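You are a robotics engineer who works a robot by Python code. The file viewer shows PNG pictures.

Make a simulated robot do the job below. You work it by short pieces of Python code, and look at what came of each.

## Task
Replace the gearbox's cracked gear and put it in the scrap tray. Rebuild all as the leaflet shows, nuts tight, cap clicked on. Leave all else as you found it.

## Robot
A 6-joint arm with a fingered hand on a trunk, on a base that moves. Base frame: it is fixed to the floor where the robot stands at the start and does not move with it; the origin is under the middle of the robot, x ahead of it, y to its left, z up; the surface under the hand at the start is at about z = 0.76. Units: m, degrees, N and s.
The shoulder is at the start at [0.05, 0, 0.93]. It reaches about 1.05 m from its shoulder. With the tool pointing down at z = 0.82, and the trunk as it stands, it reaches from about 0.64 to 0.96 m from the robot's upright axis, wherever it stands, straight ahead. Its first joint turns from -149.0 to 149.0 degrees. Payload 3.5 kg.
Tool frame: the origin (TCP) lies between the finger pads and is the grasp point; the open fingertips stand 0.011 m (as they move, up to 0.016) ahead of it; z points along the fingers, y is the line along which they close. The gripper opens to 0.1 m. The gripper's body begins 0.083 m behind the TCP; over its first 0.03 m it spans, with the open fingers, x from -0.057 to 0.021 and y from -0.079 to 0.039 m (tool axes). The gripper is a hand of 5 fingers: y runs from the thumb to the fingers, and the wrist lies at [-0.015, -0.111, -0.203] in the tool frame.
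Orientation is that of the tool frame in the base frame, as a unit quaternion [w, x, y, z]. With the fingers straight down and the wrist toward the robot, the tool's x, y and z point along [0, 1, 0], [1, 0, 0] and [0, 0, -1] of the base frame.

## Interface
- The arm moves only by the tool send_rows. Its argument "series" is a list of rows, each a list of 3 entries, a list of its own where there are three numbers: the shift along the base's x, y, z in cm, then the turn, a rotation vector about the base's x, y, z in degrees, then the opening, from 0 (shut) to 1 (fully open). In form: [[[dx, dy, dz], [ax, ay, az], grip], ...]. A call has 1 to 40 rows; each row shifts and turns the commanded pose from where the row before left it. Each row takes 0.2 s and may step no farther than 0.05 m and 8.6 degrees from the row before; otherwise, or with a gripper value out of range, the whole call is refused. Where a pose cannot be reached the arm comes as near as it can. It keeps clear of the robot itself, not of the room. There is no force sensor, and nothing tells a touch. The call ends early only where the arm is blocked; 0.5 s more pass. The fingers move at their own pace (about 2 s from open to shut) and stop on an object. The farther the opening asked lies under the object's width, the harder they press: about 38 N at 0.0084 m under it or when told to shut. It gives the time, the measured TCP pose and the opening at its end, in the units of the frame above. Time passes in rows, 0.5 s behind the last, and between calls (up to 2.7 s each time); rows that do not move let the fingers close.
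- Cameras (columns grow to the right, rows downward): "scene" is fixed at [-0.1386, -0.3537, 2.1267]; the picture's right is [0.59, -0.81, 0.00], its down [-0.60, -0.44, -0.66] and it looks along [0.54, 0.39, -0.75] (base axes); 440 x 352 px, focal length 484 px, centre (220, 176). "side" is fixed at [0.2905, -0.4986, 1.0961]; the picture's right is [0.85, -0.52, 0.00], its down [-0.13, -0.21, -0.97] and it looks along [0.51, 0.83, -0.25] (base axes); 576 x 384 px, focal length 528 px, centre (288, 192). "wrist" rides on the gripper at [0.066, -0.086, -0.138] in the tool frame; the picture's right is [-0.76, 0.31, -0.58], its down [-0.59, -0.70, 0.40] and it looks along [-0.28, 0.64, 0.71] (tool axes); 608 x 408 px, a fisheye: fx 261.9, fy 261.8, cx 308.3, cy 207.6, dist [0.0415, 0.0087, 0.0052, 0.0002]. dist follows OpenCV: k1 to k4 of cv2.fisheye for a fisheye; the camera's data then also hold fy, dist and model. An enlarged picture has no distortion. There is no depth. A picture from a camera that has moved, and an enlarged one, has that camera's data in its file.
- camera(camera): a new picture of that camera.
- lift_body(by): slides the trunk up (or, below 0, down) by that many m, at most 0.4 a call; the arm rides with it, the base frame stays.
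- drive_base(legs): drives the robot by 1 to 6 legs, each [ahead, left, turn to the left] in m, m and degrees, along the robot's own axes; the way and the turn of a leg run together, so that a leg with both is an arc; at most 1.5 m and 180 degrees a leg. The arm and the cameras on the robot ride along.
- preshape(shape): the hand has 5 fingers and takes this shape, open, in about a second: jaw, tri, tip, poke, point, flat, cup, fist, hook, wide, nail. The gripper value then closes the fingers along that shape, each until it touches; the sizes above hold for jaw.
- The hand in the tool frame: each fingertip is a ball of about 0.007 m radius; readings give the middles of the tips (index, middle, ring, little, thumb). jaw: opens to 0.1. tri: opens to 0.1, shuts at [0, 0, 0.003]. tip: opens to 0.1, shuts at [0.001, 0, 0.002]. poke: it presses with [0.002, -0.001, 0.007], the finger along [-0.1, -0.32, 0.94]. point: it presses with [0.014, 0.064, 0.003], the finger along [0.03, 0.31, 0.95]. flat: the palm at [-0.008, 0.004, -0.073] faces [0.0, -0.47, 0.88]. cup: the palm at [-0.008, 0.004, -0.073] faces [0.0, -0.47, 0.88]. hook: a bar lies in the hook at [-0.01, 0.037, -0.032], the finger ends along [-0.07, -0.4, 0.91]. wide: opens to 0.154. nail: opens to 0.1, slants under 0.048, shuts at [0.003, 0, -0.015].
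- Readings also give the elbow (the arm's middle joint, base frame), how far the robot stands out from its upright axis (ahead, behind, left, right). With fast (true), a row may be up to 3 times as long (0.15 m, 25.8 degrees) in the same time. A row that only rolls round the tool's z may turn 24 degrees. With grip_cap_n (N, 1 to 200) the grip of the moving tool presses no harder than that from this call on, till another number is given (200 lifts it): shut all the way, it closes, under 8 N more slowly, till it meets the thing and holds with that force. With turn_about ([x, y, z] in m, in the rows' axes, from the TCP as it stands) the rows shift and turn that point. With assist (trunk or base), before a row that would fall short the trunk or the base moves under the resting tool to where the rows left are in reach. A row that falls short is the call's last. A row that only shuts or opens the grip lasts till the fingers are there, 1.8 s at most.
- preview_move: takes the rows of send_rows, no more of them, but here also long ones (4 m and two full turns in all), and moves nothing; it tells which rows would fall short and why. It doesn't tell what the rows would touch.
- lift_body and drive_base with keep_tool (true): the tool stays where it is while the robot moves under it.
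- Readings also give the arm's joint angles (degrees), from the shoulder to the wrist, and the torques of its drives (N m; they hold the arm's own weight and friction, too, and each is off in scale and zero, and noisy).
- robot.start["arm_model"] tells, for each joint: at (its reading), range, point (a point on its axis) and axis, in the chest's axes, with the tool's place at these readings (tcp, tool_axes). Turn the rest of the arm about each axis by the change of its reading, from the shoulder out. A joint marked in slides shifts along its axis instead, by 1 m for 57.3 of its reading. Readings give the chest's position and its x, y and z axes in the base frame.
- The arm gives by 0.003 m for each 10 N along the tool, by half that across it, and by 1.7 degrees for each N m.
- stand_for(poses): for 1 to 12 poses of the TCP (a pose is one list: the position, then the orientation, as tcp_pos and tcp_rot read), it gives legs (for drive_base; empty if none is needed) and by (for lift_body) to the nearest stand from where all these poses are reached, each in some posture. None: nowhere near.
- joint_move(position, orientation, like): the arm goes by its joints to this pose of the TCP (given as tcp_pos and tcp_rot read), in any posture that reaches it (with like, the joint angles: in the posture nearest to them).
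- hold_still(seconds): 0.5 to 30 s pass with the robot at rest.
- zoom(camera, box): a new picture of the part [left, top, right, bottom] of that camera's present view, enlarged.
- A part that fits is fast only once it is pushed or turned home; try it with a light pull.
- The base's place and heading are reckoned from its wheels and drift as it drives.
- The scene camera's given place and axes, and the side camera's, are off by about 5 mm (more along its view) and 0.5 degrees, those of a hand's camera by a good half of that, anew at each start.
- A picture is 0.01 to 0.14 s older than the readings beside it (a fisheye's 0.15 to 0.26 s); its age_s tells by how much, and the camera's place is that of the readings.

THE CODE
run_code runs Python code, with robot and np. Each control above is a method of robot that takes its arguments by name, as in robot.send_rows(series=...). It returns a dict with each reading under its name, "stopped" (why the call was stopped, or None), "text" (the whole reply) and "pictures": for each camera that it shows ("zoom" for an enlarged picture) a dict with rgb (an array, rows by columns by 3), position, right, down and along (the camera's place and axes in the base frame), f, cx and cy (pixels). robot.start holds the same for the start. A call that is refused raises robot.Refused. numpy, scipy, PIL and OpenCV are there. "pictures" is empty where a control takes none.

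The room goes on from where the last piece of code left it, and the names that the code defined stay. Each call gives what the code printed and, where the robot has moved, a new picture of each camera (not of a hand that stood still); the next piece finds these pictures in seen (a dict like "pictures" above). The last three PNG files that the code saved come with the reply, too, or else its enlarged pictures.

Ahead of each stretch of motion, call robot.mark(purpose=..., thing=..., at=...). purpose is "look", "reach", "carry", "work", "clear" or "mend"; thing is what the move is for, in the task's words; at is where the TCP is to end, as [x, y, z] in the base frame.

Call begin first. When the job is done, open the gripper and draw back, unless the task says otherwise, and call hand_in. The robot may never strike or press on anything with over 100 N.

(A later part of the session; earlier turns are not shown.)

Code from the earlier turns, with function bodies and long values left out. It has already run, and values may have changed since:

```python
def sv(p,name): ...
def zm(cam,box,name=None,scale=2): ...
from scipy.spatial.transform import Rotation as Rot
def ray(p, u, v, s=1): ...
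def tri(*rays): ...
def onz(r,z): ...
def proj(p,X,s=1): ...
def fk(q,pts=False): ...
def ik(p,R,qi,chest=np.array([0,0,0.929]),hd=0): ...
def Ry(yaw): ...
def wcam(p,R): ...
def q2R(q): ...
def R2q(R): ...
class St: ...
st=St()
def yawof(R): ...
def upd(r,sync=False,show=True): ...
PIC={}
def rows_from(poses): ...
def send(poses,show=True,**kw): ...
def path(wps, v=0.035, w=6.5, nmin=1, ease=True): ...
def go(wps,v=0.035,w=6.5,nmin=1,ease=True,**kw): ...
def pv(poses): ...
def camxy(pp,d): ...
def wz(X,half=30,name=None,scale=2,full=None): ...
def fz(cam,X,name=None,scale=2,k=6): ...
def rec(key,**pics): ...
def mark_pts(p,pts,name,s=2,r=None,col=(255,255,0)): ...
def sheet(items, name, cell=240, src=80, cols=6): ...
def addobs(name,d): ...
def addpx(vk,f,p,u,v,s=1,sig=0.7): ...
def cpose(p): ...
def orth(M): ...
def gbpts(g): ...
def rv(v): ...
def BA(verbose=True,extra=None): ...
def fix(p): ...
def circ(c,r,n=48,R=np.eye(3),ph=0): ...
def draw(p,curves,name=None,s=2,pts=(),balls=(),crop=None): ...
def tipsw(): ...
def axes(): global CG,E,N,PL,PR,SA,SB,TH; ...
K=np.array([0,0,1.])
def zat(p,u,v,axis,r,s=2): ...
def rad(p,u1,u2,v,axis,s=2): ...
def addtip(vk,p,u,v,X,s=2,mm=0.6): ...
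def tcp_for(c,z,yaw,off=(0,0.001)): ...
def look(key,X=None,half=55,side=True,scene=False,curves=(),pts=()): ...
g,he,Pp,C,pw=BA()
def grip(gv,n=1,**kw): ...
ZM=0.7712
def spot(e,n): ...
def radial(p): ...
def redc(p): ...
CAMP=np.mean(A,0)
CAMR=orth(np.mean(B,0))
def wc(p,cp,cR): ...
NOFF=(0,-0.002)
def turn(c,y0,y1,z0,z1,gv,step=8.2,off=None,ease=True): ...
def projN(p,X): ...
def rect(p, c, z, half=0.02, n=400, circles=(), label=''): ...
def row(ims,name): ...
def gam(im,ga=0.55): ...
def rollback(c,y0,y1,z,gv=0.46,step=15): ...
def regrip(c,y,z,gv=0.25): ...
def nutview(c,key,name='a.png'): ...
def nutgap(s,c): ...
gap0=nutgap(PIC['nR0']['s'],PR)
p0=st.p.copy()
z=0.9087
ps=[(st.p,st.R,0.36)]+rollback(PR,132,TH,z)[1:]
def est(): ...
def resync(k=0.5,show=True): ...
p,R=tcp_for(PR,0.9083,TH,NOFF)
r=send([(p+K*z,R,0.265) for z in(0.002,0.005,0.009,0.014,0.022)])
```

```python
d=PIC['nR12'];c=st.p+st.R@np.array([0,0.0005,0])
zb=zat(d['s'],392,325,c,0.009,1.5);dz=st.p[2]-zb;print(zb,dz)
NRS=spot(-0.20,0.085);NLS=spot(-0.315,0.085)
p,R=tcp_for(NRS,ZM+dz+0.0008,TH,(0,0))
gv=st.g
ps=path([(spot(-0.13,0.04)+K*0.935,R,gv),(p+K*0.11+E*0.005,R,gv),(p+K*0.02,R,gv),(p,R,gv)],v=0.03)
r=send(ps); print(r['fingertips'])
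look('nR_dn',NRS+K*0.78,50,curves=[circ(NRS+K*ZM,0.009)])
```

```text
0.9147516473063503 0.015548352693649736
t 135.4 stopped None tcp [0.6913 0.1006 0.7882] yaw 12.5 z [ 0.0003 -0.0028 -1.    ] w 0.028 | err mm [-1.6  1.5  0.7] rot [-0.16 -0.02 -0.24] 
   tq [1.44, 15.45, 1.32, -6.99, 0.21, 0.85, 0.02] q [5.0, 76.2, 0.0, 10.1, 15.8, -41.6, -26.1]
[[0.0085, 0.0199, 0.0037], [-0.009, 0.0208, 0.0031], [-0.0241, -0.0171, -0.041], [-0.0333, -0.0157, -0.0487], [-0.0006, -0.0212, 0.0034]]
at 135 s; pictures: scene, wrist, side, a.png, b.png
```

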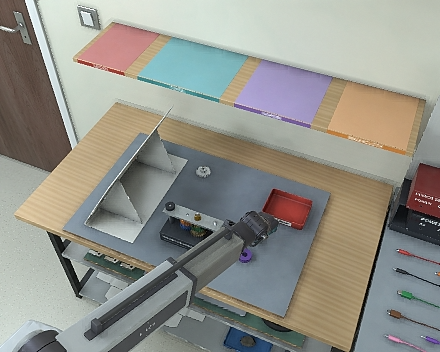

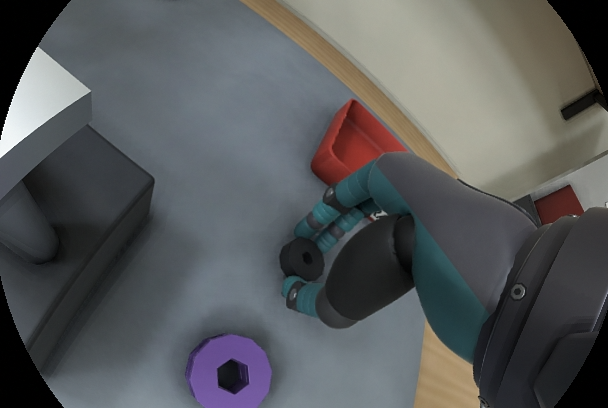

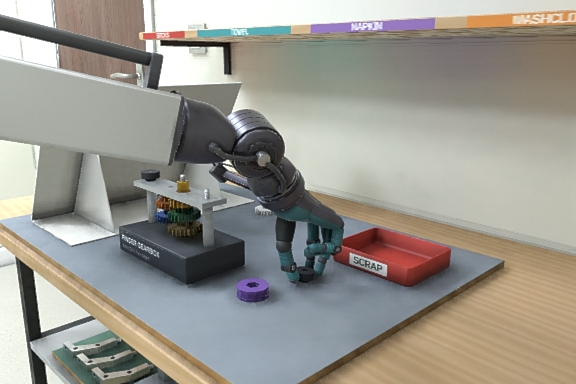

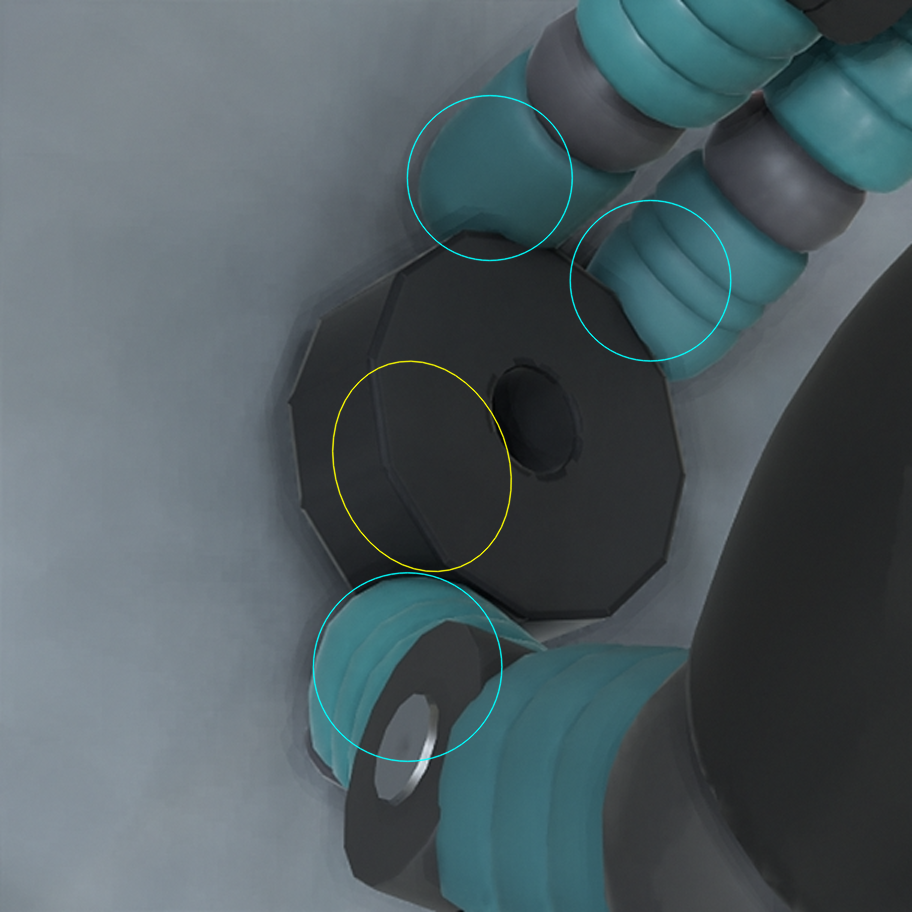

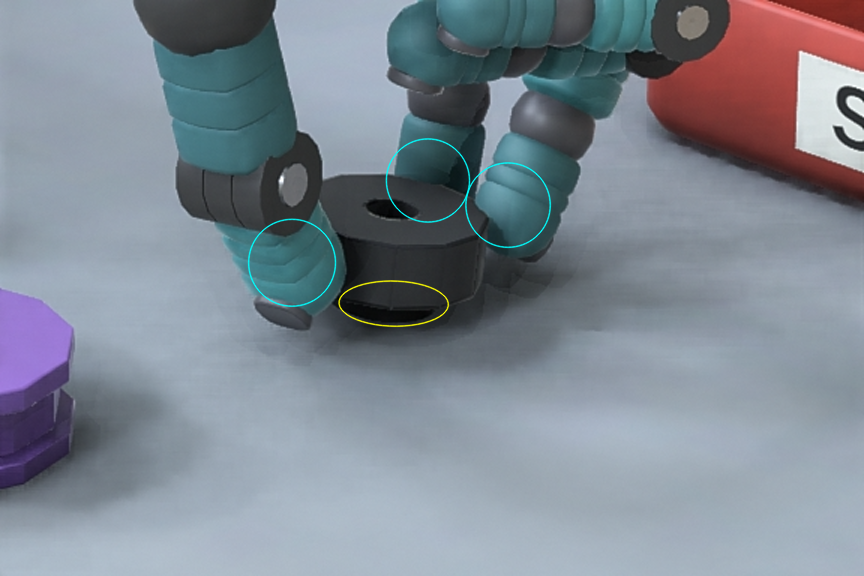

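```python
robot.mark(purpose='clear',thing='right nut',at=list(st.p+K*0.05))
p0=st.p-K*0.0005
r=send([(p0,st.R,0.36),(p0,st.R,0.44),(p0,st.R,0.44)])
rec('nR_rel',w=wz(NRS+K*0.78,55));NRP=dict(p=st.p.copy(),R=st.R.copy())
Y0,Y1=-15,148
p,R=tcp_for(PL,0.922,Y0,NOFF)
robot.mark(purpose='reach',thing='left nut',at=list(p-K*0.017))
ps=path([(st.p+K*0.04,st.R,0.44),(st.p+K*0.15+E*0.02,Ry(10),0.44),(spot(-0.02,0.03)+K*0.965,Ry(-3),0.46),(p+K*0.02,R,0.46),(p,R,0.46)],v=0.04,w=8)
pv(ps);r=send(ps);resync(0.4)
nutview(PL,'nL0');gapL0=nutgap(PIC['nL0']['s'],PL);print(gapL0)
zm('side',[40,20,280,180],'b.png',1.5 and 1)
```

```text
t 136.5 stopped None tcp [0.6918 0.1005 0.7882] yaw 12.3 z [ 0.0003 -0.0028 -1.    ] w 0.0423 | err mm [-1.1  1.4  1.2] rot [-0.16 -0.02 -0.41] 
   tq [1.06, 15.66, 1.15, -7.22, 0.28, 0.84, 0.01] q [5.0, 76.2, 0.0, 10.1, 15.8, -41.6, -26.1]
every row is in reach
fingertips at the last pose, as now bent (base frame): [[0.58, 0.354, 0.918], [0.575, 0.338, 0.918], [0.527, 0.335, 0.963], [0.526, 0.326, 0.971], [0.522, 0.362, 0.919]]
t 139.7 stopped None tcp [0.5475 0.3519 0.9222] yaw -15.3 z [-0.0016 -0.0012 -1.    ] w 0.0454 | err mm [-2.7 -1.1  0.2] rot [-0.07  0.09 -0.27] 
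   tq [1.69, 13.69, 1.3, -2.8, -0.29, 0.66, -0.04] q [-27.3, 87.7, 0.0, 3.8, -27.4, -61.7, 50.0]
resync [-2.6 -1.2 -0.1] [-0.09  0.15 -0.26]
0.0003000000000000008
at 140 s; pictures: scene, wrist, side, a.png, b.png
```

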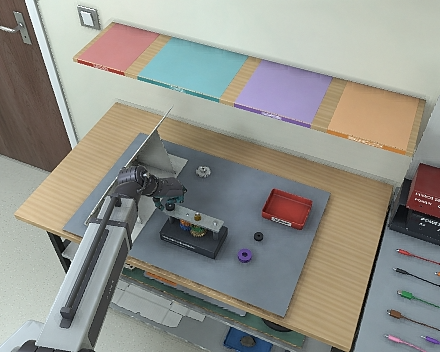

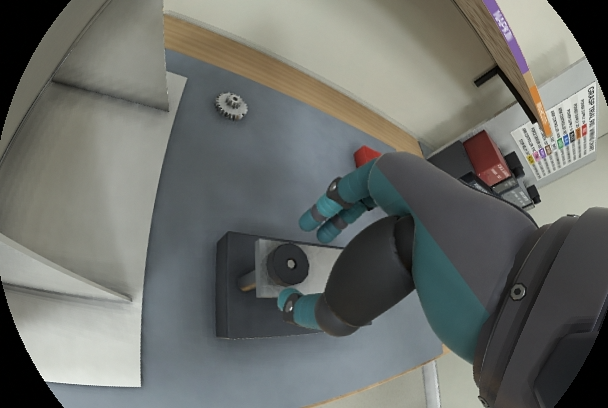

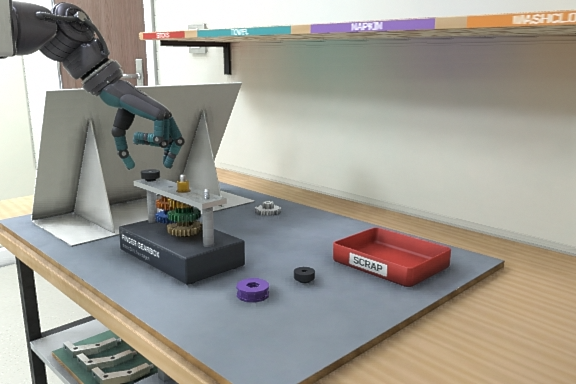

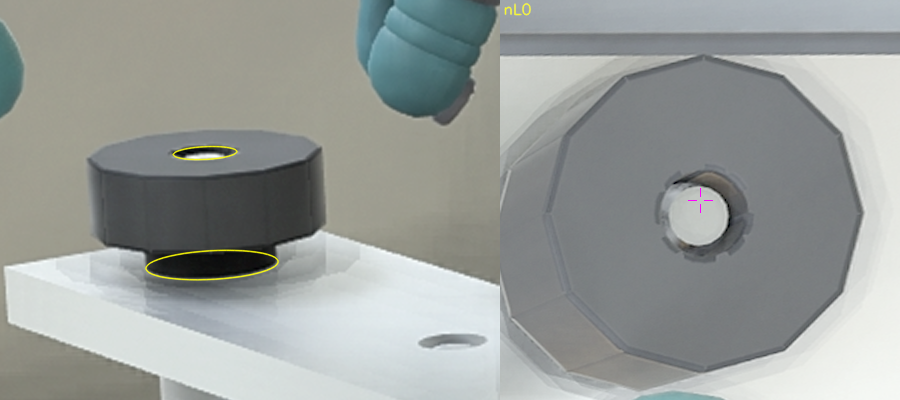

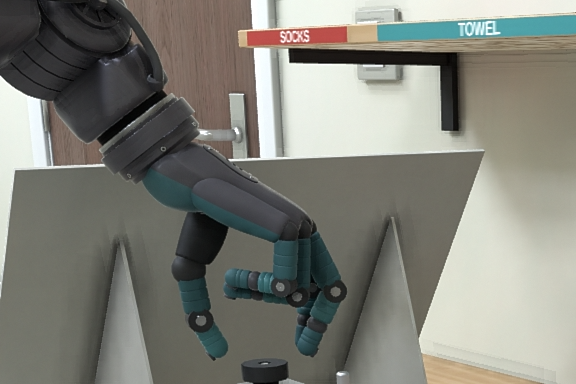

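```python
p,R=tcp_for(PL,0.9045,Y0,NOFF)
r=send(path([(p,R,0.44)],v=0.008)+[(p,R,0.25)],grip_cap_n=25);print(r['fingertips'])
robot.mark(purpose='work',thing='left nut',at=list(p))
r=send(turn(PL,Y0,Y1,0.9045,0.905,0.25));print(r['fingertips'])
nutview(PL,'nL1');gap=nutgap(PIC['nL1']['s'],PL)-gapL0;print(gap)
if not r['stopped'] and gap>0.0002:
    NOFF=(0,-0.0008)
    z=0.9045+gap
    r=send(rollback(PL,Y1,Y0,z)+regrip(PL,Y0,z,0.255),show=False,grip_cap_n=12)
    r=send(turn(PL,Y0,Y1,z,z+0.00055,0.255));print(r['fingertips'])
    nutview(PL,'nL2','b.png');gap=nutgap(PIC['nL2']['s'],PL)-gapL0;print(gap)
```

```text
t 142.4 stopped None tcp [0.5494 0.3544 0.9051] yaw -15.1 z [-0.0016 -0.0012 -1.    ] w 0.0265 | err mm [-0.8  1.4  0.6] rot [-0.07  0.09 -0.11] 
   tq [2.95, 14.67, 1.13, -1.31, -0.78, 1.15, 0.01] q [-27.3, 85.9, 0.0, 4.0, -27.8, -60.1, 50.9]
[[0.0089, 0.0178, 0.0031], [-0.0092, 0.018, 0.0029], [-0.0225, -0.0177, -0.0479], [-0.0312, -0.0172, -0.0575], [0.0001, -0.0211, 0.0032]]
t 147.1 stopped None tcp [0.5485 0.3554 0.9056] yaw 147.5 z [ 0.0072 -0.0006 -1.    ] w 0.0277 | err mm [1.9 0.9 0.6] rot [-0.03 -0.41 -0.46] 
   tq [-2.42, 15.72, 1.25, -3.07, 1.04, -0.62, -0.01] q [-15.3, 86.9, 0.0, 13.9, 28.4, -110.9, -127.9]
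[[0.0089, 0.0178, 0.0031], [-0.0092, 0.018, 0.0029], [-0.0229, -0.0183, -0.0548], [-0.0321, -0.0162, -0.0622], [0.0001, -0.0221, 0.0026]]
0.0005000000000000004
t 156.5 stopped None tcp [0.5474 0.3575 0.9043] yaw 147.7 z [ 0.0043  0.0046 -1.    ] w 0.0245 | err mm [-0.2  3.6 -1.3] rot [ 0.27 -0.25 -0.26] 
   tq [0.89, 16.82, 1.37, -2.23, 0.5, -0.34, -0.04] q [-15.3, 86.8, 0.0, 14.0, 28.6, -111.0, -128.0]
[[0.0087, 0.0182, 0.0043], [-0.0088, 0.019, 0.0042], [-0.0231, -0.0171, -0.0445], [-0.0331, -0.0151, -0.0505], [0.0019, -0.0238, 0.0035]]
0.0010000000000000009
at 156 s; pictures: scene, wrist, side, a.png, b.png
```

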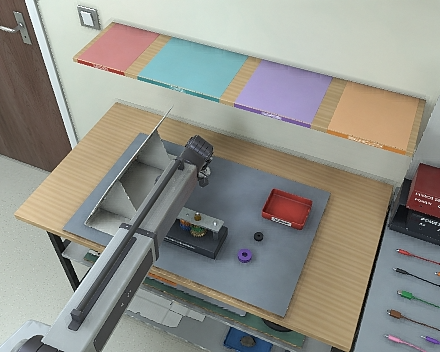

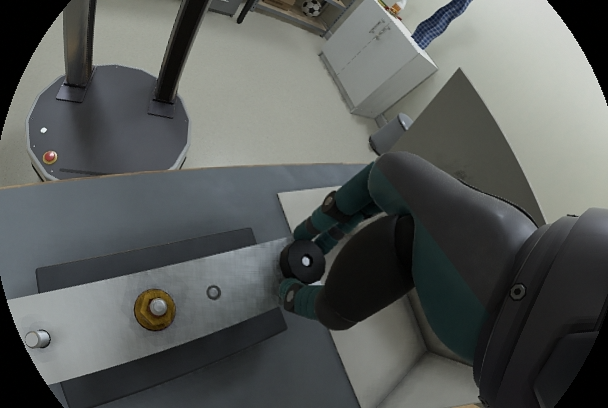

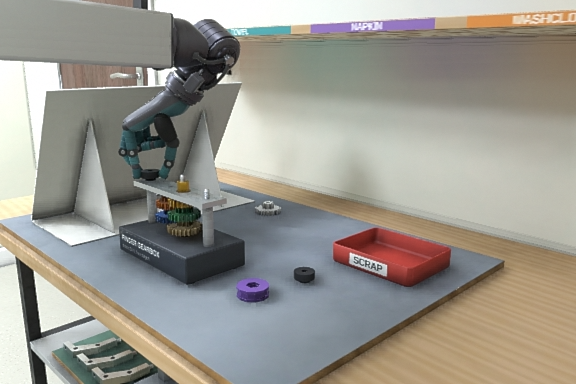

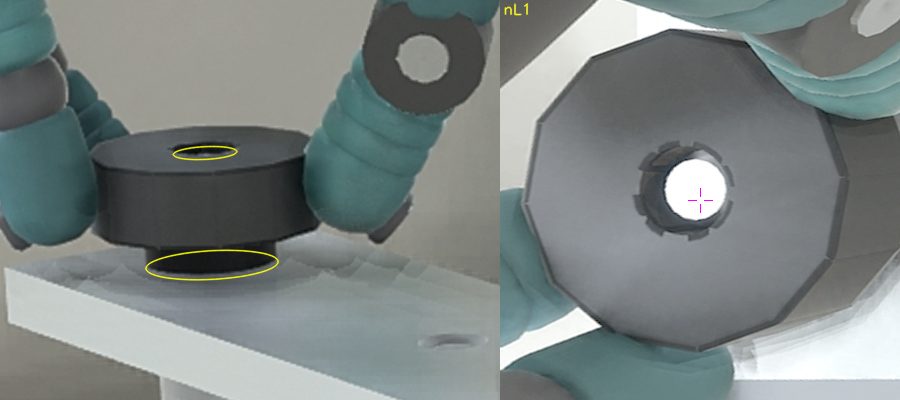

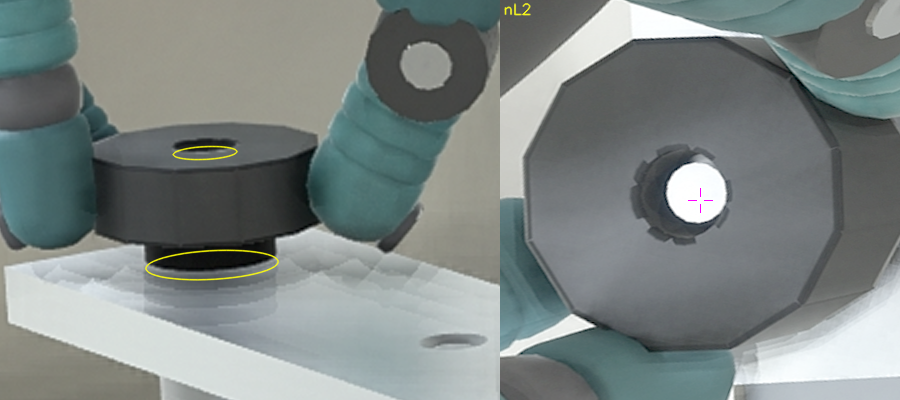

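```python
for i in range(8):
    z=0.9045+gap
    r=send(rollback(PL,Y1,Y0,z)+regrip(PL,Y0,z,0.255),show=False)
    if r['stopped']: break
    r=send(turn(PL,Y0,Y1,z,z+0.00055,0.255),show=False)
    if r['stopped']: break
    nutview(PL,f'nL{3+i}');g2=nutgap(PIC[f'nL{3+i}']['s'],PL)-gapL0;print('gap',round(g2,4),np.round((st.mp-st.p)*1000,1),r['joint torques'][:2])
    odd=g2-gap>0.0012 or g2-gap<0.0002;gap=g2
    if odd or gap>0.0045: break
```

```text
gap 0.0013 [ 0.9  1.6 -1.2] [-1.0, 15.66]
gap 0.002 [ 2.1  1.4 -2.3] [-2.05, 16.5]
gap 0.0026 [ 1.5  1.9 -2.9] [-1.36, 16.47]
gap 0.0032 [ 1.5  1.3 -3.3] [0.63, 15.96]
gap 0.0034 [ 1.2  0.6 -2. ] [-1.11, 16.93]
gap 0.0043 [ 1.5  2.1 -4.2] [-1.42, 16.33]
gap 0.0046 [ 1.4  1.7 -4.5] [-0.16, 15.95]
at 231 s; pictures: scene, wrist, side, a.png
```

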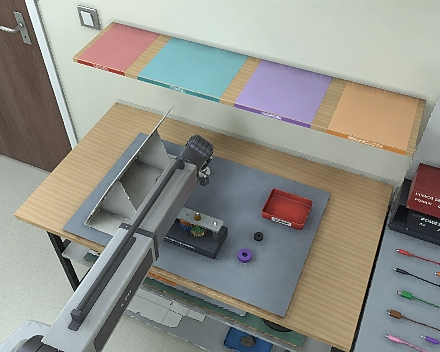

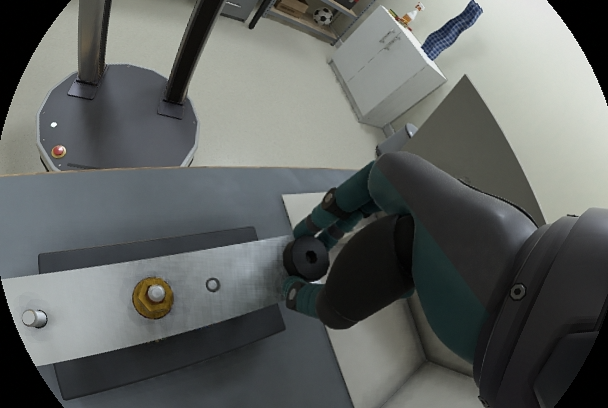

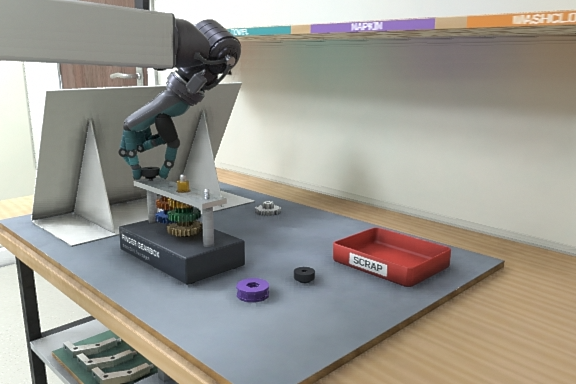

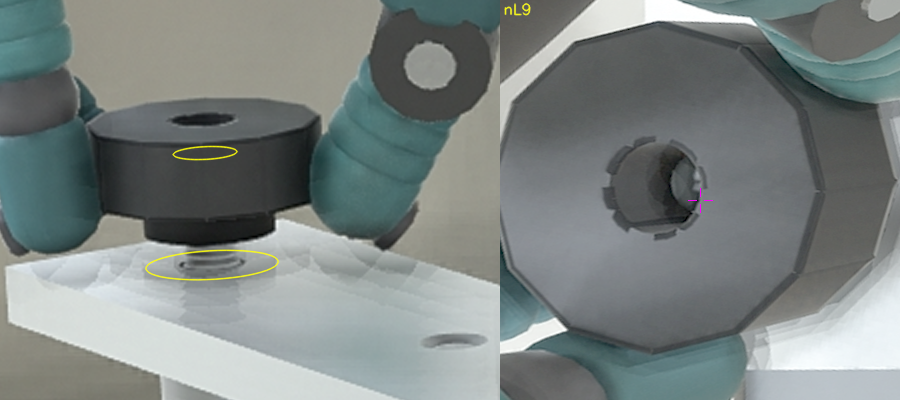

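```python
def rows_from(poses,ret=False):
    rows=[];p,R=st.p.copy(),st.R.copy();ex=[]
    for (p2,R2,g_) in poses:
        d=np.round((np.array(p2)-p)*100,2); a=np.round(np.degrees(Rot.from_matrix(R2@R.T).as_rotvec()),2)
        rows.append([[float(x)+0. for x in d],[float(x)+0. for x in a],round(float(np.clip(g_,0,1)),3)]); p,R=p+d/100,rv(np.radians(a))@R
    return (rows,p,R) if ret else rows
def send(poses,show=True,**kw):
    r=None
    for i in range(0,len(poses),40):
        ch=poses[i:i+40];rows,p,R=rows_from(ch,True)
        r=robot.send_rows(series=rows,**kw)
        st.p,st.R,st.g=p,R,ch[-1][2]
        upd(r,show=show)
        if r['stopped']:
            print('STOPPED',r['text']); break
    return r
st.p=st.p+[0,0,-0.0042]
z=0.9045+0.0046
r=send(rollback(PL,Y1,Y0,z));resync(0.7)
NOFF=(0,0.0003)
r=send(regrip(PL,Y0,z,0.265),grip_cap_n=8);print(r['fingertips'])
r=send(turn(PL,Y0,85,z,z+0.0005,0.265));print(r['fingertips'])
robot.mark(purpose='carry',thing='left nut',at=list(NLS+K*0.787))
p0=st.p.copy()
r=send([(p0+K*z,st.R,0.265) for z in(0.0015,0.004)]);print(r['fingertips'])
nutview(PL,'nL10');print(nutgap(PIC['nL10']['s'],PL)-gapL0)
```

```text
t 234.4 stopped None tcp [0.5489 0.3551 0.9075] yaw -15.2 z [ 0.0028 -0.0004 -1.    ] w 0.0469 | err mm [ 0.6  1.6 -1.7] rot [-0.02 -0.16 -0.21] 
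   tq [1.33, 13.57, 1.26, -3.41, -0.42, 0.51, -0.04] q [-27.4, 86.1, 0.0, 3.9, -27.9, -60.1, 50.9]
resync [ 0.1  1.4 -1.6] [ 0.05 -0.09 -0.15]
t 236.1 stopped None tcp [0.5483 0.3536 0.9089] yaw -15.2 z [ 0.004 -0.002 -1.   ] w 0.03 | err mm [ 0.3 -0.  -0.2] rot [-0.12 -0.23 -0.21] 
   tq [1.25, 13.88, 1.17, -2.43, -0.49, 0.82, 0.05] q [-27.3, 86.2, 0.0, 3.8, -27.9, -60.1, 50.9]
[[0.0077, 0.0207, 0.0039], [-0.0096, 0.0198, 0.0031], [-0.0234, -0.0176, -0.0452], [-0.0318, -0.0176, -0.0539], [0.0001, -0.022, 0.0023]]
t 239.4 stopped None tcp [0.5497 0.3545 0.909 ] yaw 84.8 z [ 0.0017 -0.0061 -1.    ] w 0.0251 | err mm [ 1.4  1.3 -0.6] rot [-0.35 -0.1  -0.16] 
   tq [0.23, 14.17, 1.32, -4.81, 0.61, -0.68, 0.05] q [-11.8, 86.8, 0.0, 7.8, 35.9, -77.3, -78.3]
[[0.0084, 0.0199, 0.004], [-0.0089, 0.0187, 0.0035], [-0.0228, -0.016, -0.0431], [-0.0336, -0.017, -0.052], [0.0003, -0.0212, 0.0027]]
t 240.3 stopped None tcp [0.5494 0.3546 0.9124] yaw 84.6 z [ 0.0016 -0.0081 -1.    ] w 0.0277 | err mm [ 1.1  1.4 -1.2] rot [-0.46 -0.1  -0.39] 
   tq [0.8, 16.32, 1.33, -3.36, 0.9, -0.09, 0.02] q [-11.8, 87.1, 0.0, 7.8, 35.8, -77.6, -78.0]
[[0.0084, 0.021, 0.0035], [-0.0083, 0.0197, 0.0032], [-0.0243, -0.0178, -0.0461], [-0.0337, -0.0159, -0.0545], [-0.0001, -0.0216, 0.0026]]
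0.0049000000000000024
at 240 s; pictures: scene, wrist, side, a.png
```

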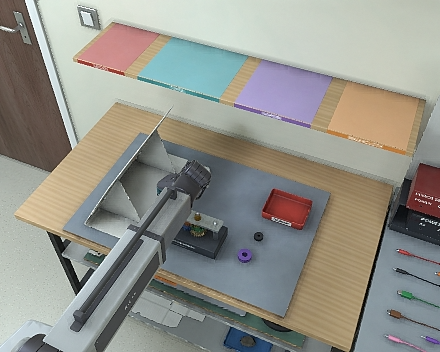

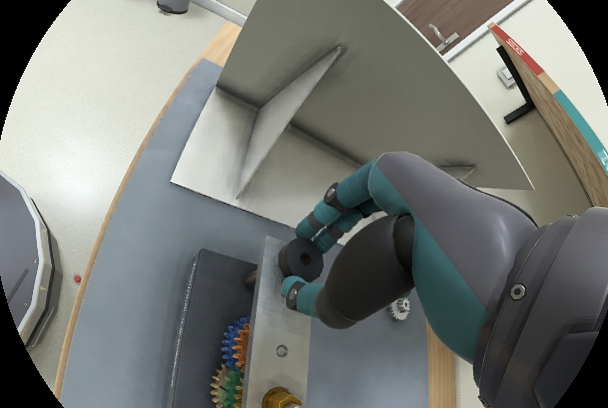

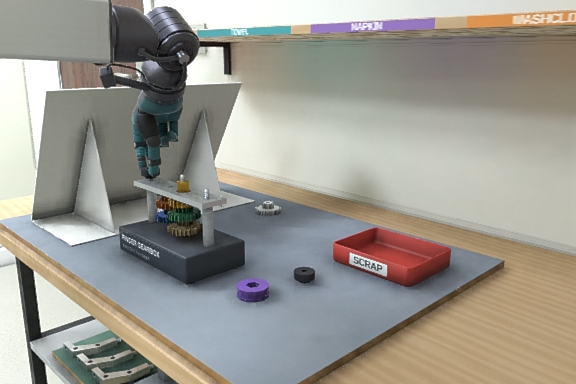

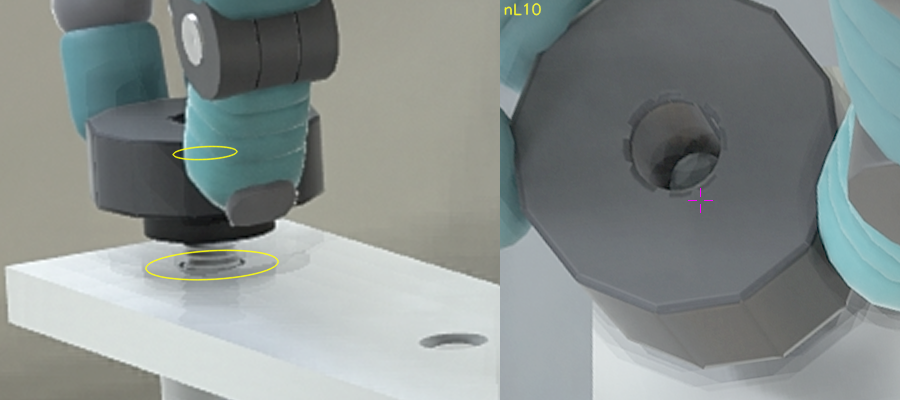

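```python
robot.mark(purpose='work',thing='left nut',at=list(st.p))
z=st.p[2]
r=send([(st.p-K*0.002,st.R,0.265)]+turn(PL,85,148,z-0.002,z-0.001,0.265));print(r['fingertips'])
nutview(PL,'nL11');print(nutgap(PIC['nL11']['s'],PL)-gapL0)
```

```text
t 242.8 stopped None tcp [0.5499 0.3546 0.9144] yaw 147.6 z [ 0.0018  0.001  -1.    ] w 0.0257 | err mm [1.3 1.3 1.8] rot [ 0.06 -0.1  -0.36] 
   tq [0.4, 16.2, 1.22, -2.3, 0.44, -0.73, -0.04] q [-15.2, 87.6, 0.0, 14.0, 28.5, -111.8, -127.6]
[[0.0084, 0.021, 0.0035], [-0.0089, 0.0195, 0.0034], [-0.0229, -0.017, -0.0433], [-0.0323, -0.0156, -0.0509], [-0.0001, -0.0216, 0.0026]]
0.004400000000000002
at 243 s; pictures: scene, wrist, side, a.png
```

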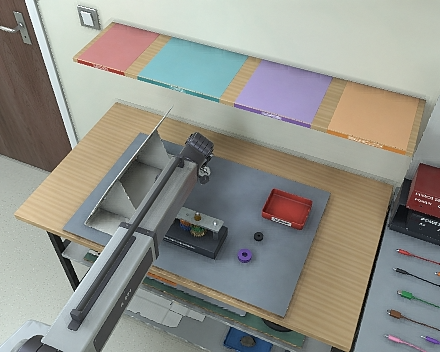

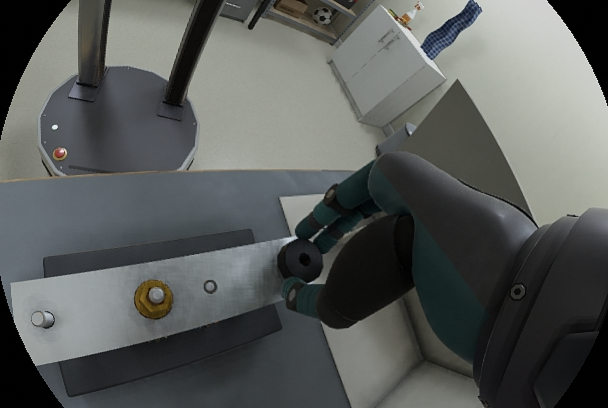

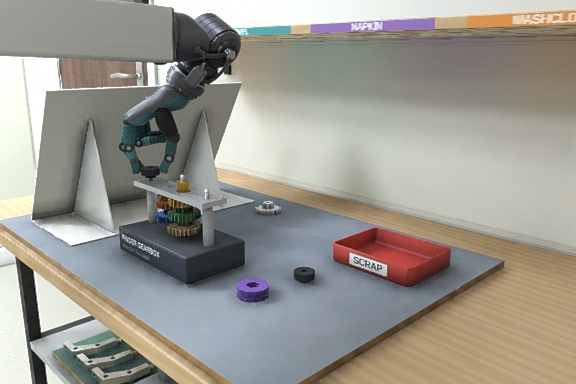

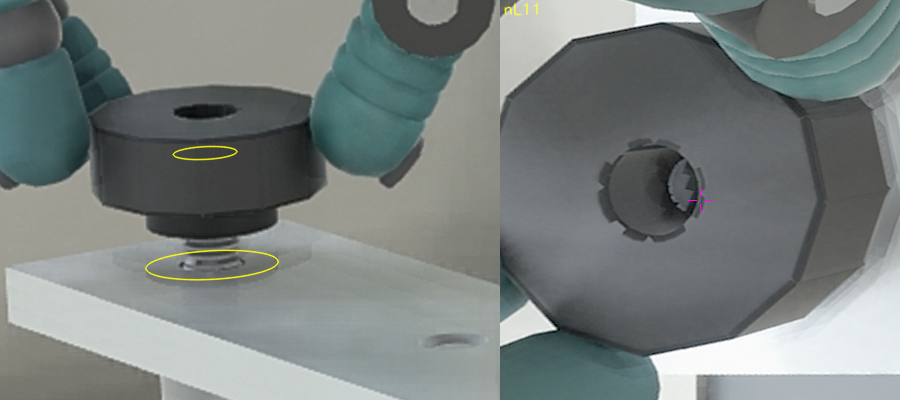

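```python
r=send([(st.p-K*0.001,st.R,0.265),(st.p-K*0.001,st.R,0.36)]+rollback(PL,148,TH,0.9085)[1:]);resync(0.5)
nutview(PL,'nL12','c.png')
robot.mark(purpose='carry',thing='left nut',at=list(NLS+K*0.787))
r=send(regrip(PL,TH,0.9088,0.265));print(r['fingertips'])
p0=st.p.copy()
r=send([(p0+K*z,st.R,0.265) for z in(0.0015,0.004)]);print(r['fingertips'])
nutview(PL,'nL13')
```

```text
t 246.8 stopped None tcp [0.5498 0.3555 0.909 ] yaw 12.5 z [-0.005   0.0066 -1.    ] w 0.0433 | err mm [1.5 2.  0.5] rot [ 0.37  0.29 -0.24] 
   tq [0.46, 13.59, 1.31, -3.59, -0.05, 0.88, 0.02] q [-21.8, 86.2, 0.0, 3.0, -6.8, -49.8, 11.9]
resync [1.4 1.7 0.3] [ 0.3   0.25 -0.24]
t 248.1 stopped None tcp [0.5481 0.3535 0.9104] yaw 12.6 z [ 0.005  -0.0066 -1.    ] w 0.0299 | err mm [0.1 0.  1.6] rot [-0.37 -0.29 -0.16] 
   tq [0.84, 12.8, 1.39, -3.13, -0.04, 1.09, 0.0] q [-22.0, 86.1, 0.0, 2.8, -7.6, -49.6, 12.2]
[[0.0094, 0.0209, 0.0039], [-0.0082, 0.0214, 0.0035], [-0.0236, -0.0164, -0.0423], [-0.0329, -0.016, -0.0509], [-0.0007, -0.0209, 0.0021]]
t 249.0 stopped None tcp [0.5478 0.3531 0.9133] yaw 12.6 z [ 0.005  -0.0066 -1.    ] w 0.0295 | err mm [-0.2 -0.4  0.5] rot [-0.37 -0.29 -0.16] 
   tq [0.84, 12.96, 1.31, -3.05, -0.01, 1.05, 0.0] q [-22.0, 86.5, 0.0, 2.8, -7.6, -50.0, 12.1]
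[[0.0095, 0.0219, 0.0033], [-0.0092, 0.0199, 0.0029], [-0.0232, -0.0199, -0.0519], [-0.0325, -0.0172, -0.0614], [-0.0007, -0.0209, 0.0021]]
at 249 s; pictures: scene, wrist, side, c.png, a.png
```

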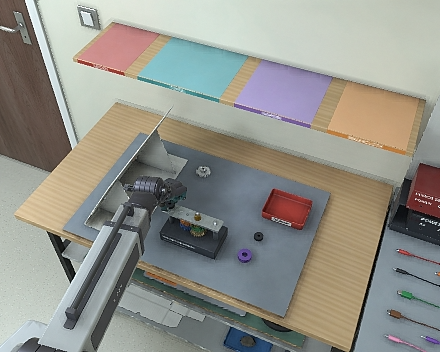

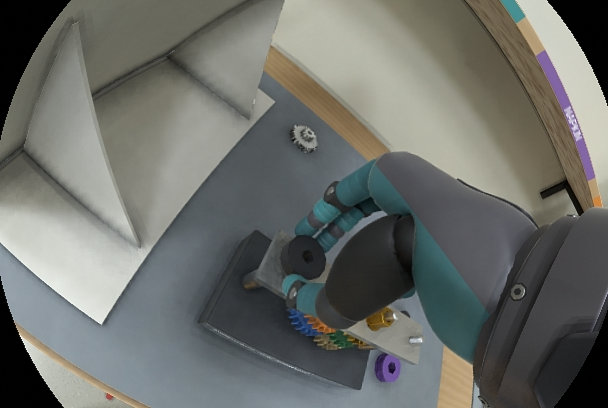

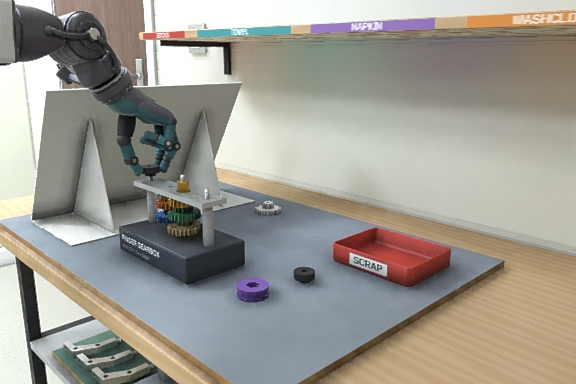

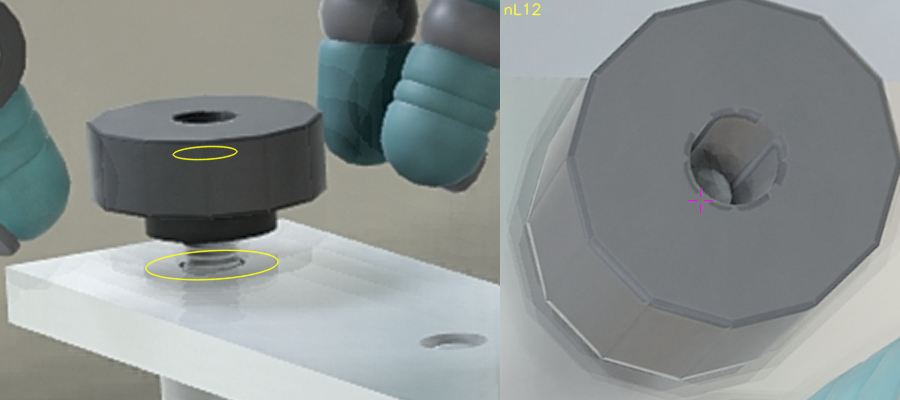

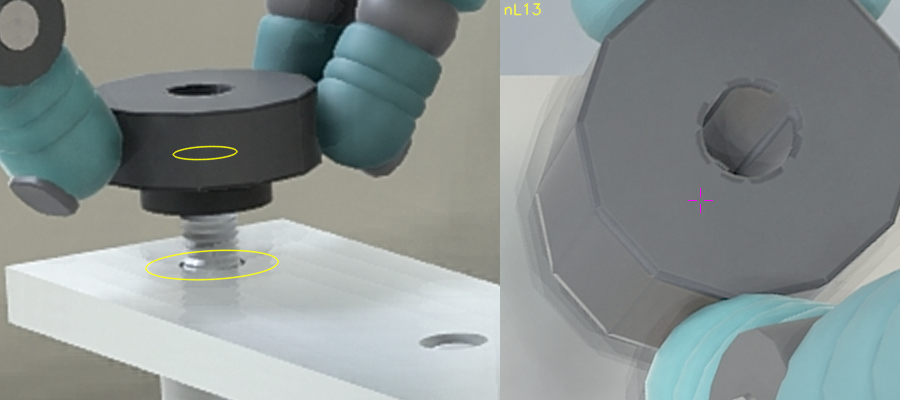

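```python
gv=st.g;R=st.R
r=send([(st.p+K*z,R,gv) for z in(0.004,0.010,0.02)],show=False)
p,R=tcp_for(NLS,ZM+0.015+0.0012,TH,(0,0))
ps=path([(spot(0.04,0.015)+K*0.96,R,gv),(spot(-0.15,0.06)+K*0.95,R,gv),(p+K*0.09+E*0.01,R,gv),(p+K*0.02,R,gv),(p,R,gv)],v=0.04)
pv(ps);r=send(ps); print(r['fingertips'])
s=fz('side',NLS+K*0.78);draw(s,[circ(NLS+K*ZM,0.009)],'a.png',s=1.5)
```

```text
every row is in reach
fingertips at the last pose, as now bent (base frame): [[0.737, 0.0, 0.785], [0.74, -0.018, 0.785], [0.705, -0.04, 0.842], [0.709, -0.048, 0.85], [0.698, -0.018, 0.786]]
t 253.6 stopped None tcp [ 0.7181 -0.0152  0.7864] yaw 12.8 z [ 0.0044 -0.0009 -1.    ] w 0.0262 | err mm [-0.3 -2.2 -1. ] rot [-0.05 -0.25  0.01] 
   tq [0.98, 17.06, 1.22, -7.24, 0.28, 0.8, 0.02] q [14.4, 76.9, 0.0, 12.7, 22.7, -45.4, -38.8]
[[0.0082, 0.0211, 0.0031], [-0.0097, 0.0208, 0.0041], [-0.0228, -0.0191, -0.0539], [-0.0317, -0.0175, -0.0603], [-0.0001, -0.0211, 0.0026]]
at 254 s; pictures: scene, wrist, side, a.png
```

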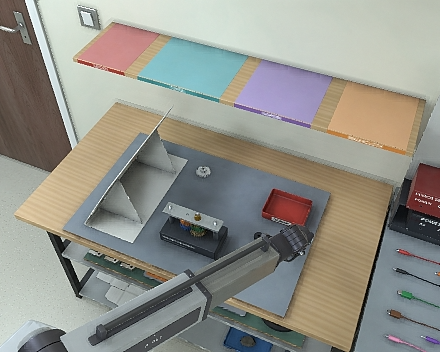

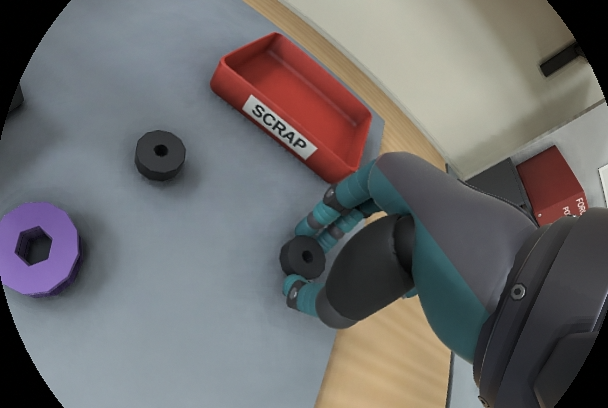

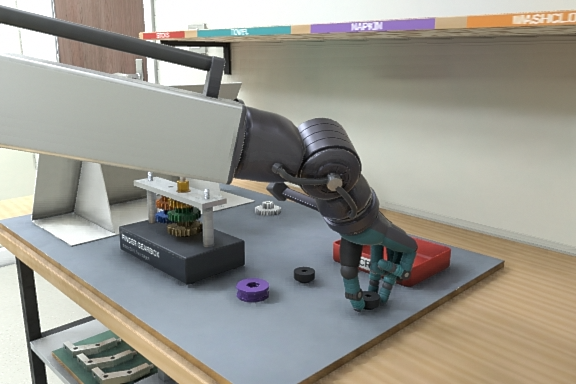

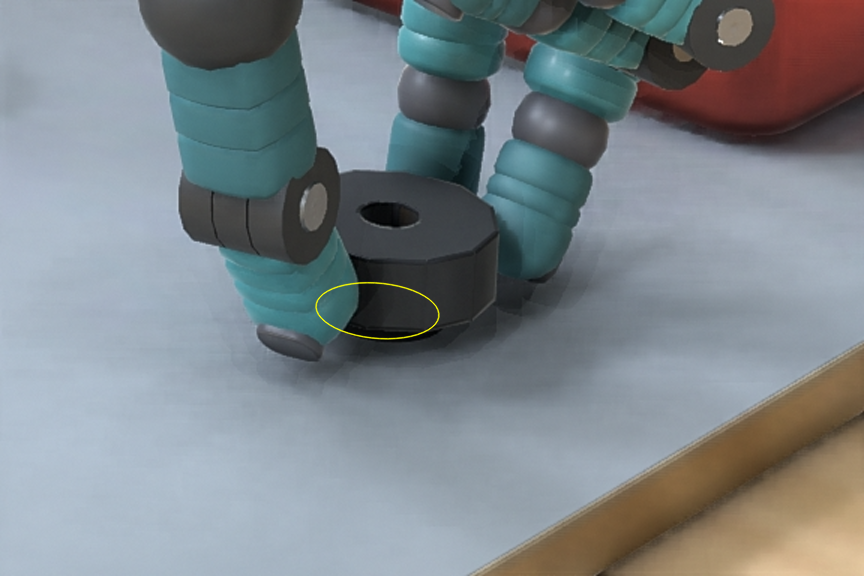

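```python
robot.mark(purpose='clear',thing='left nut',at=list(st.p+K*0.05))
p0=st.p-K*0.0003
r=send([(p0,st.R,0.36),(p0,st.R,0.44),(p0,st.R,0.44)])
rec('nL_rel',w=wz(NLS+K*0.78,55));NLP=dict(p=st.p.copy(),R=st.R.copy())
p,R=tcp_for(CG,0.8895,TH,(0,0))
robot.mark(purpose='reach',thing='plate',at=list(p))
ps=path([(st.p+K*0.035,R,0.46),(st.p+K*0.13+E*0.05-N*0.02,R,0.55),(spot(-0.09,0.015)+K*0.965,R,0.6),(p+K*0.055,R,0.6),(p+K*0.02,R,0.6)],v=0.04)
r=send(ps)
def resync(k=0.5,kr=0.15,show=True):
    p,R=est();dp=p-st.p;dr=Rot.from_matrix(R@st.R.T).as_rotvec()
    st.p=st.p+k*dp;st.R=rv(kr*dr)@st.R
    if show: print('resync',np.round(dp*1000,1),np.round(np.degrees(dr),2))
resync(0.3)
r=go([(p,R,0.56)],v=0.008)
PLATE=[CG+E*a*0.0983+N*b*0.0221+K*g[2] for a,b in[(1,1),(1,-1),(-1,-1),(-1,1),(1,1)]]
look('pl0',CG+K*0.89,70,curves=[np.array(PLATE),circ(SA+K*g[2],0.0044),circ(SB+K*0.9151,0.003)])
```

```text
t 255.5 stopped None tcp [ 0.7187 -0.013   0.7875] yaw 12.8 z [ 0.0019 -0.0041 -1.    ] w 0.0437 | err mm [0.3 0.  0.4] rot [-0.23 -0.11  0.01] 
   tq [0.85, 16.68, 1.21, -6.8, 0.4, 0.74, 0.0] q [14.3, 77.0, 0.0, 12.7, 22.6, -45.3, -38.7]
t 258.9 stopped None tcp [0.5671 0.2746 0.9113] yaw 12.8 z [ 0.0047 -0.0037 -1.    ] w 0.0604 | err mm [ 1.1 -0.9  1.8] rot [-0.21 -0.27  0.01] 
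   tq [1.45, 13.43, 1.29, -3.62, 0.15, 0.89, -0.01] q [-13.2, 86.2, 0.0, 2.5, -0.4, -49.2, 0.4]
resync [0.4 0.1 1.7] [-0.18 -0.19  0.05]
t 260.4 stopped None tcp [0.5679 0.2749 0.889 ] yaw 12.8 z [ 0.0019 -0.0041 -1.    ] w 0.0574 | err mm [ 2.  -0.6 -0.5] rot [-0.23 -0.11  0.01] 
   tq [0.71, 12.59, 1.32, -4.4, 0.08, 1.11, 0.02] q [-13.1, 84.0, 0.0, 2.6, -0.4, -46.9, 0.4]
at 260 s; pictures: scene, wrist, side, a.png, b.png
```

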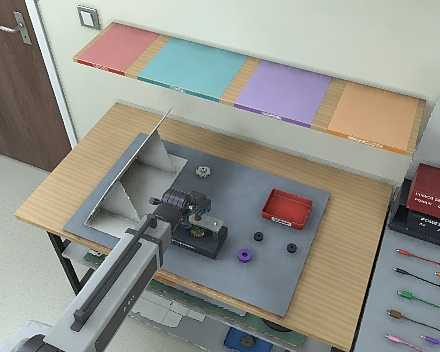

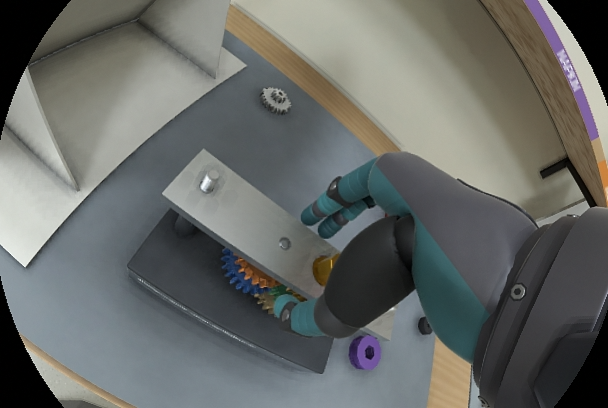

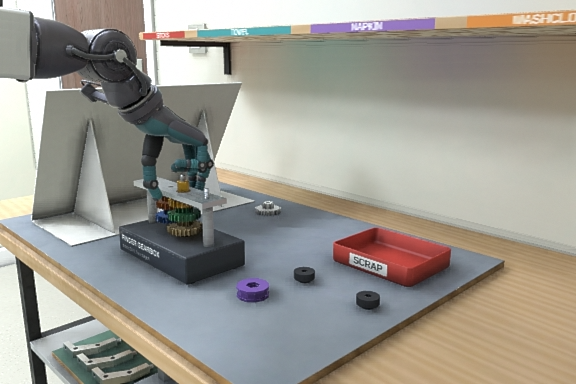

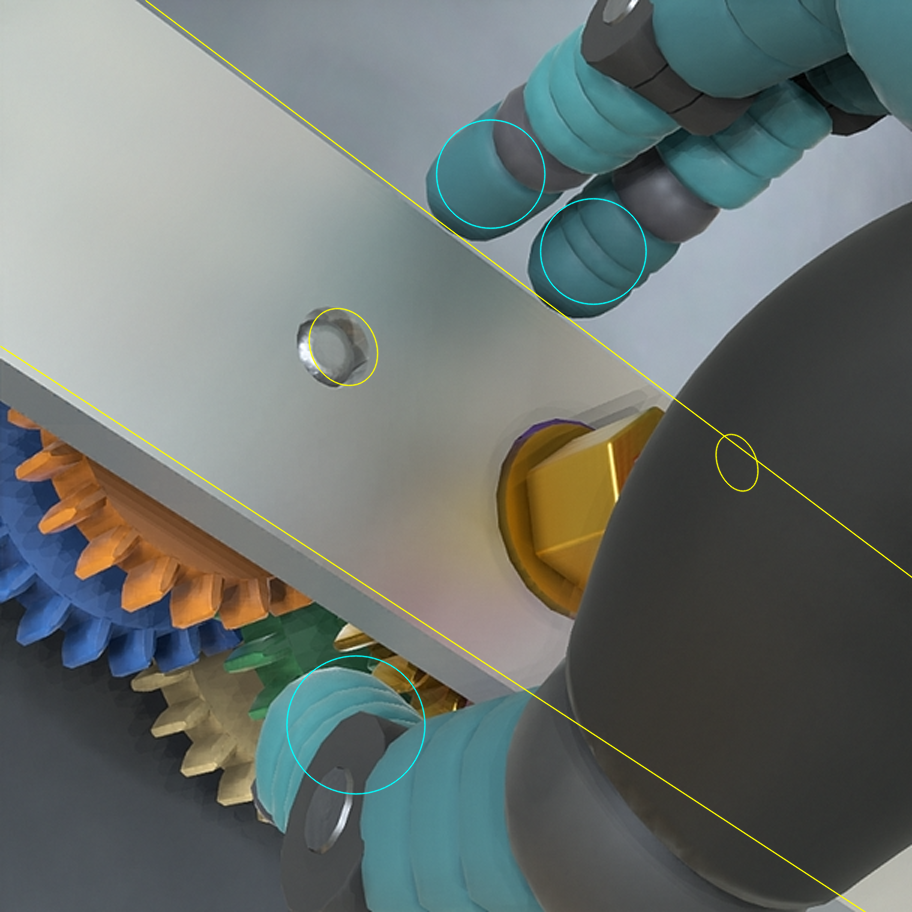

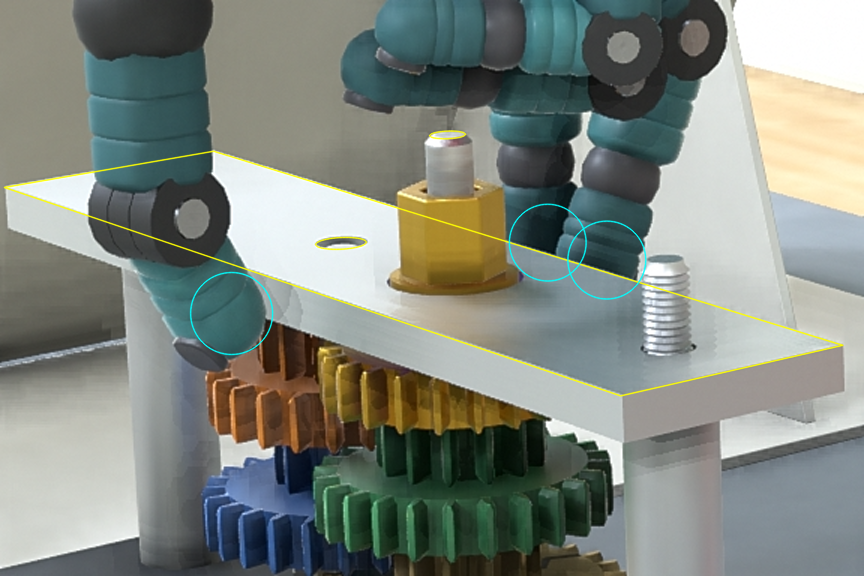

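```python
r=grip(0.405,grip_cap_n=8);print(r['fingertips'])
rec('pl_g',w=wz(CG+K*0.89,70),s=fz('side',CG+K*0.89),full=robot.camera(camera='wrist')['pictures']['wrist'])
robot.mark(purpose='carry',thing='plate',at=list((NRS+NLS)/2+K*0.797))
p0=st.p.copy()
r=send([(p0+K*z,st.R,st.g) for z in(0.002,0.005,0.009,0.013)]);print(r['fingertips'])
s=zm('side',[120,150,240,230],'a.png',2)
```

```text
t 262.1 stopped None tcp [0.5683 0.275  0.8887] yaw 12.8 z [ 0.0019 -0.0041 -1.    ] w 0.0397 | err mm [ 2.4 -0.5 -0.8] rot [-0.23 -0.11  0.01] 
   tq [0.71, 13.08, 1.09, -5.44, 0.11, 0.51, 0.01] q [-13.1, 83.9, 0.0, 2.7, -0.4, -46.9, 0.4]
[[0.0093, 0.0266, 0.0037], [-0.0082, 0.0268, 0.0039], [-0.0232, -0.0187, -0.0477], [-0.0318, -0.0176, -0.0571], [0.0002, -0.0282, 0.0026]]
t 263.4 stopped None tcp [0.5667 0.2758 0.9027] yaw 12.8 z [ 0.0019 -0.0041 -1.    ] w 0.0426 | err mm [0.8 0.3 0.2] rot [-0.23 -0.11  0.01] 
   tq [1.04, 12.95, 1.31, -3.33, 0.1, 1.09, 0.01] q [-13.2, 85.3, 0.0, 2.5, -0.4, -48.3, 0.5]
[[0.009, 0.0272, 0.003], [-0.0083, 0.0283, 0.0027], [-0.0246, -0.0176, -0.0414], [-0.033, -0.0165, -0.0497], [0.0002, -0.0282, 0.0026]]
at 263 s; pictures: scene, wrist, side, a.png
```

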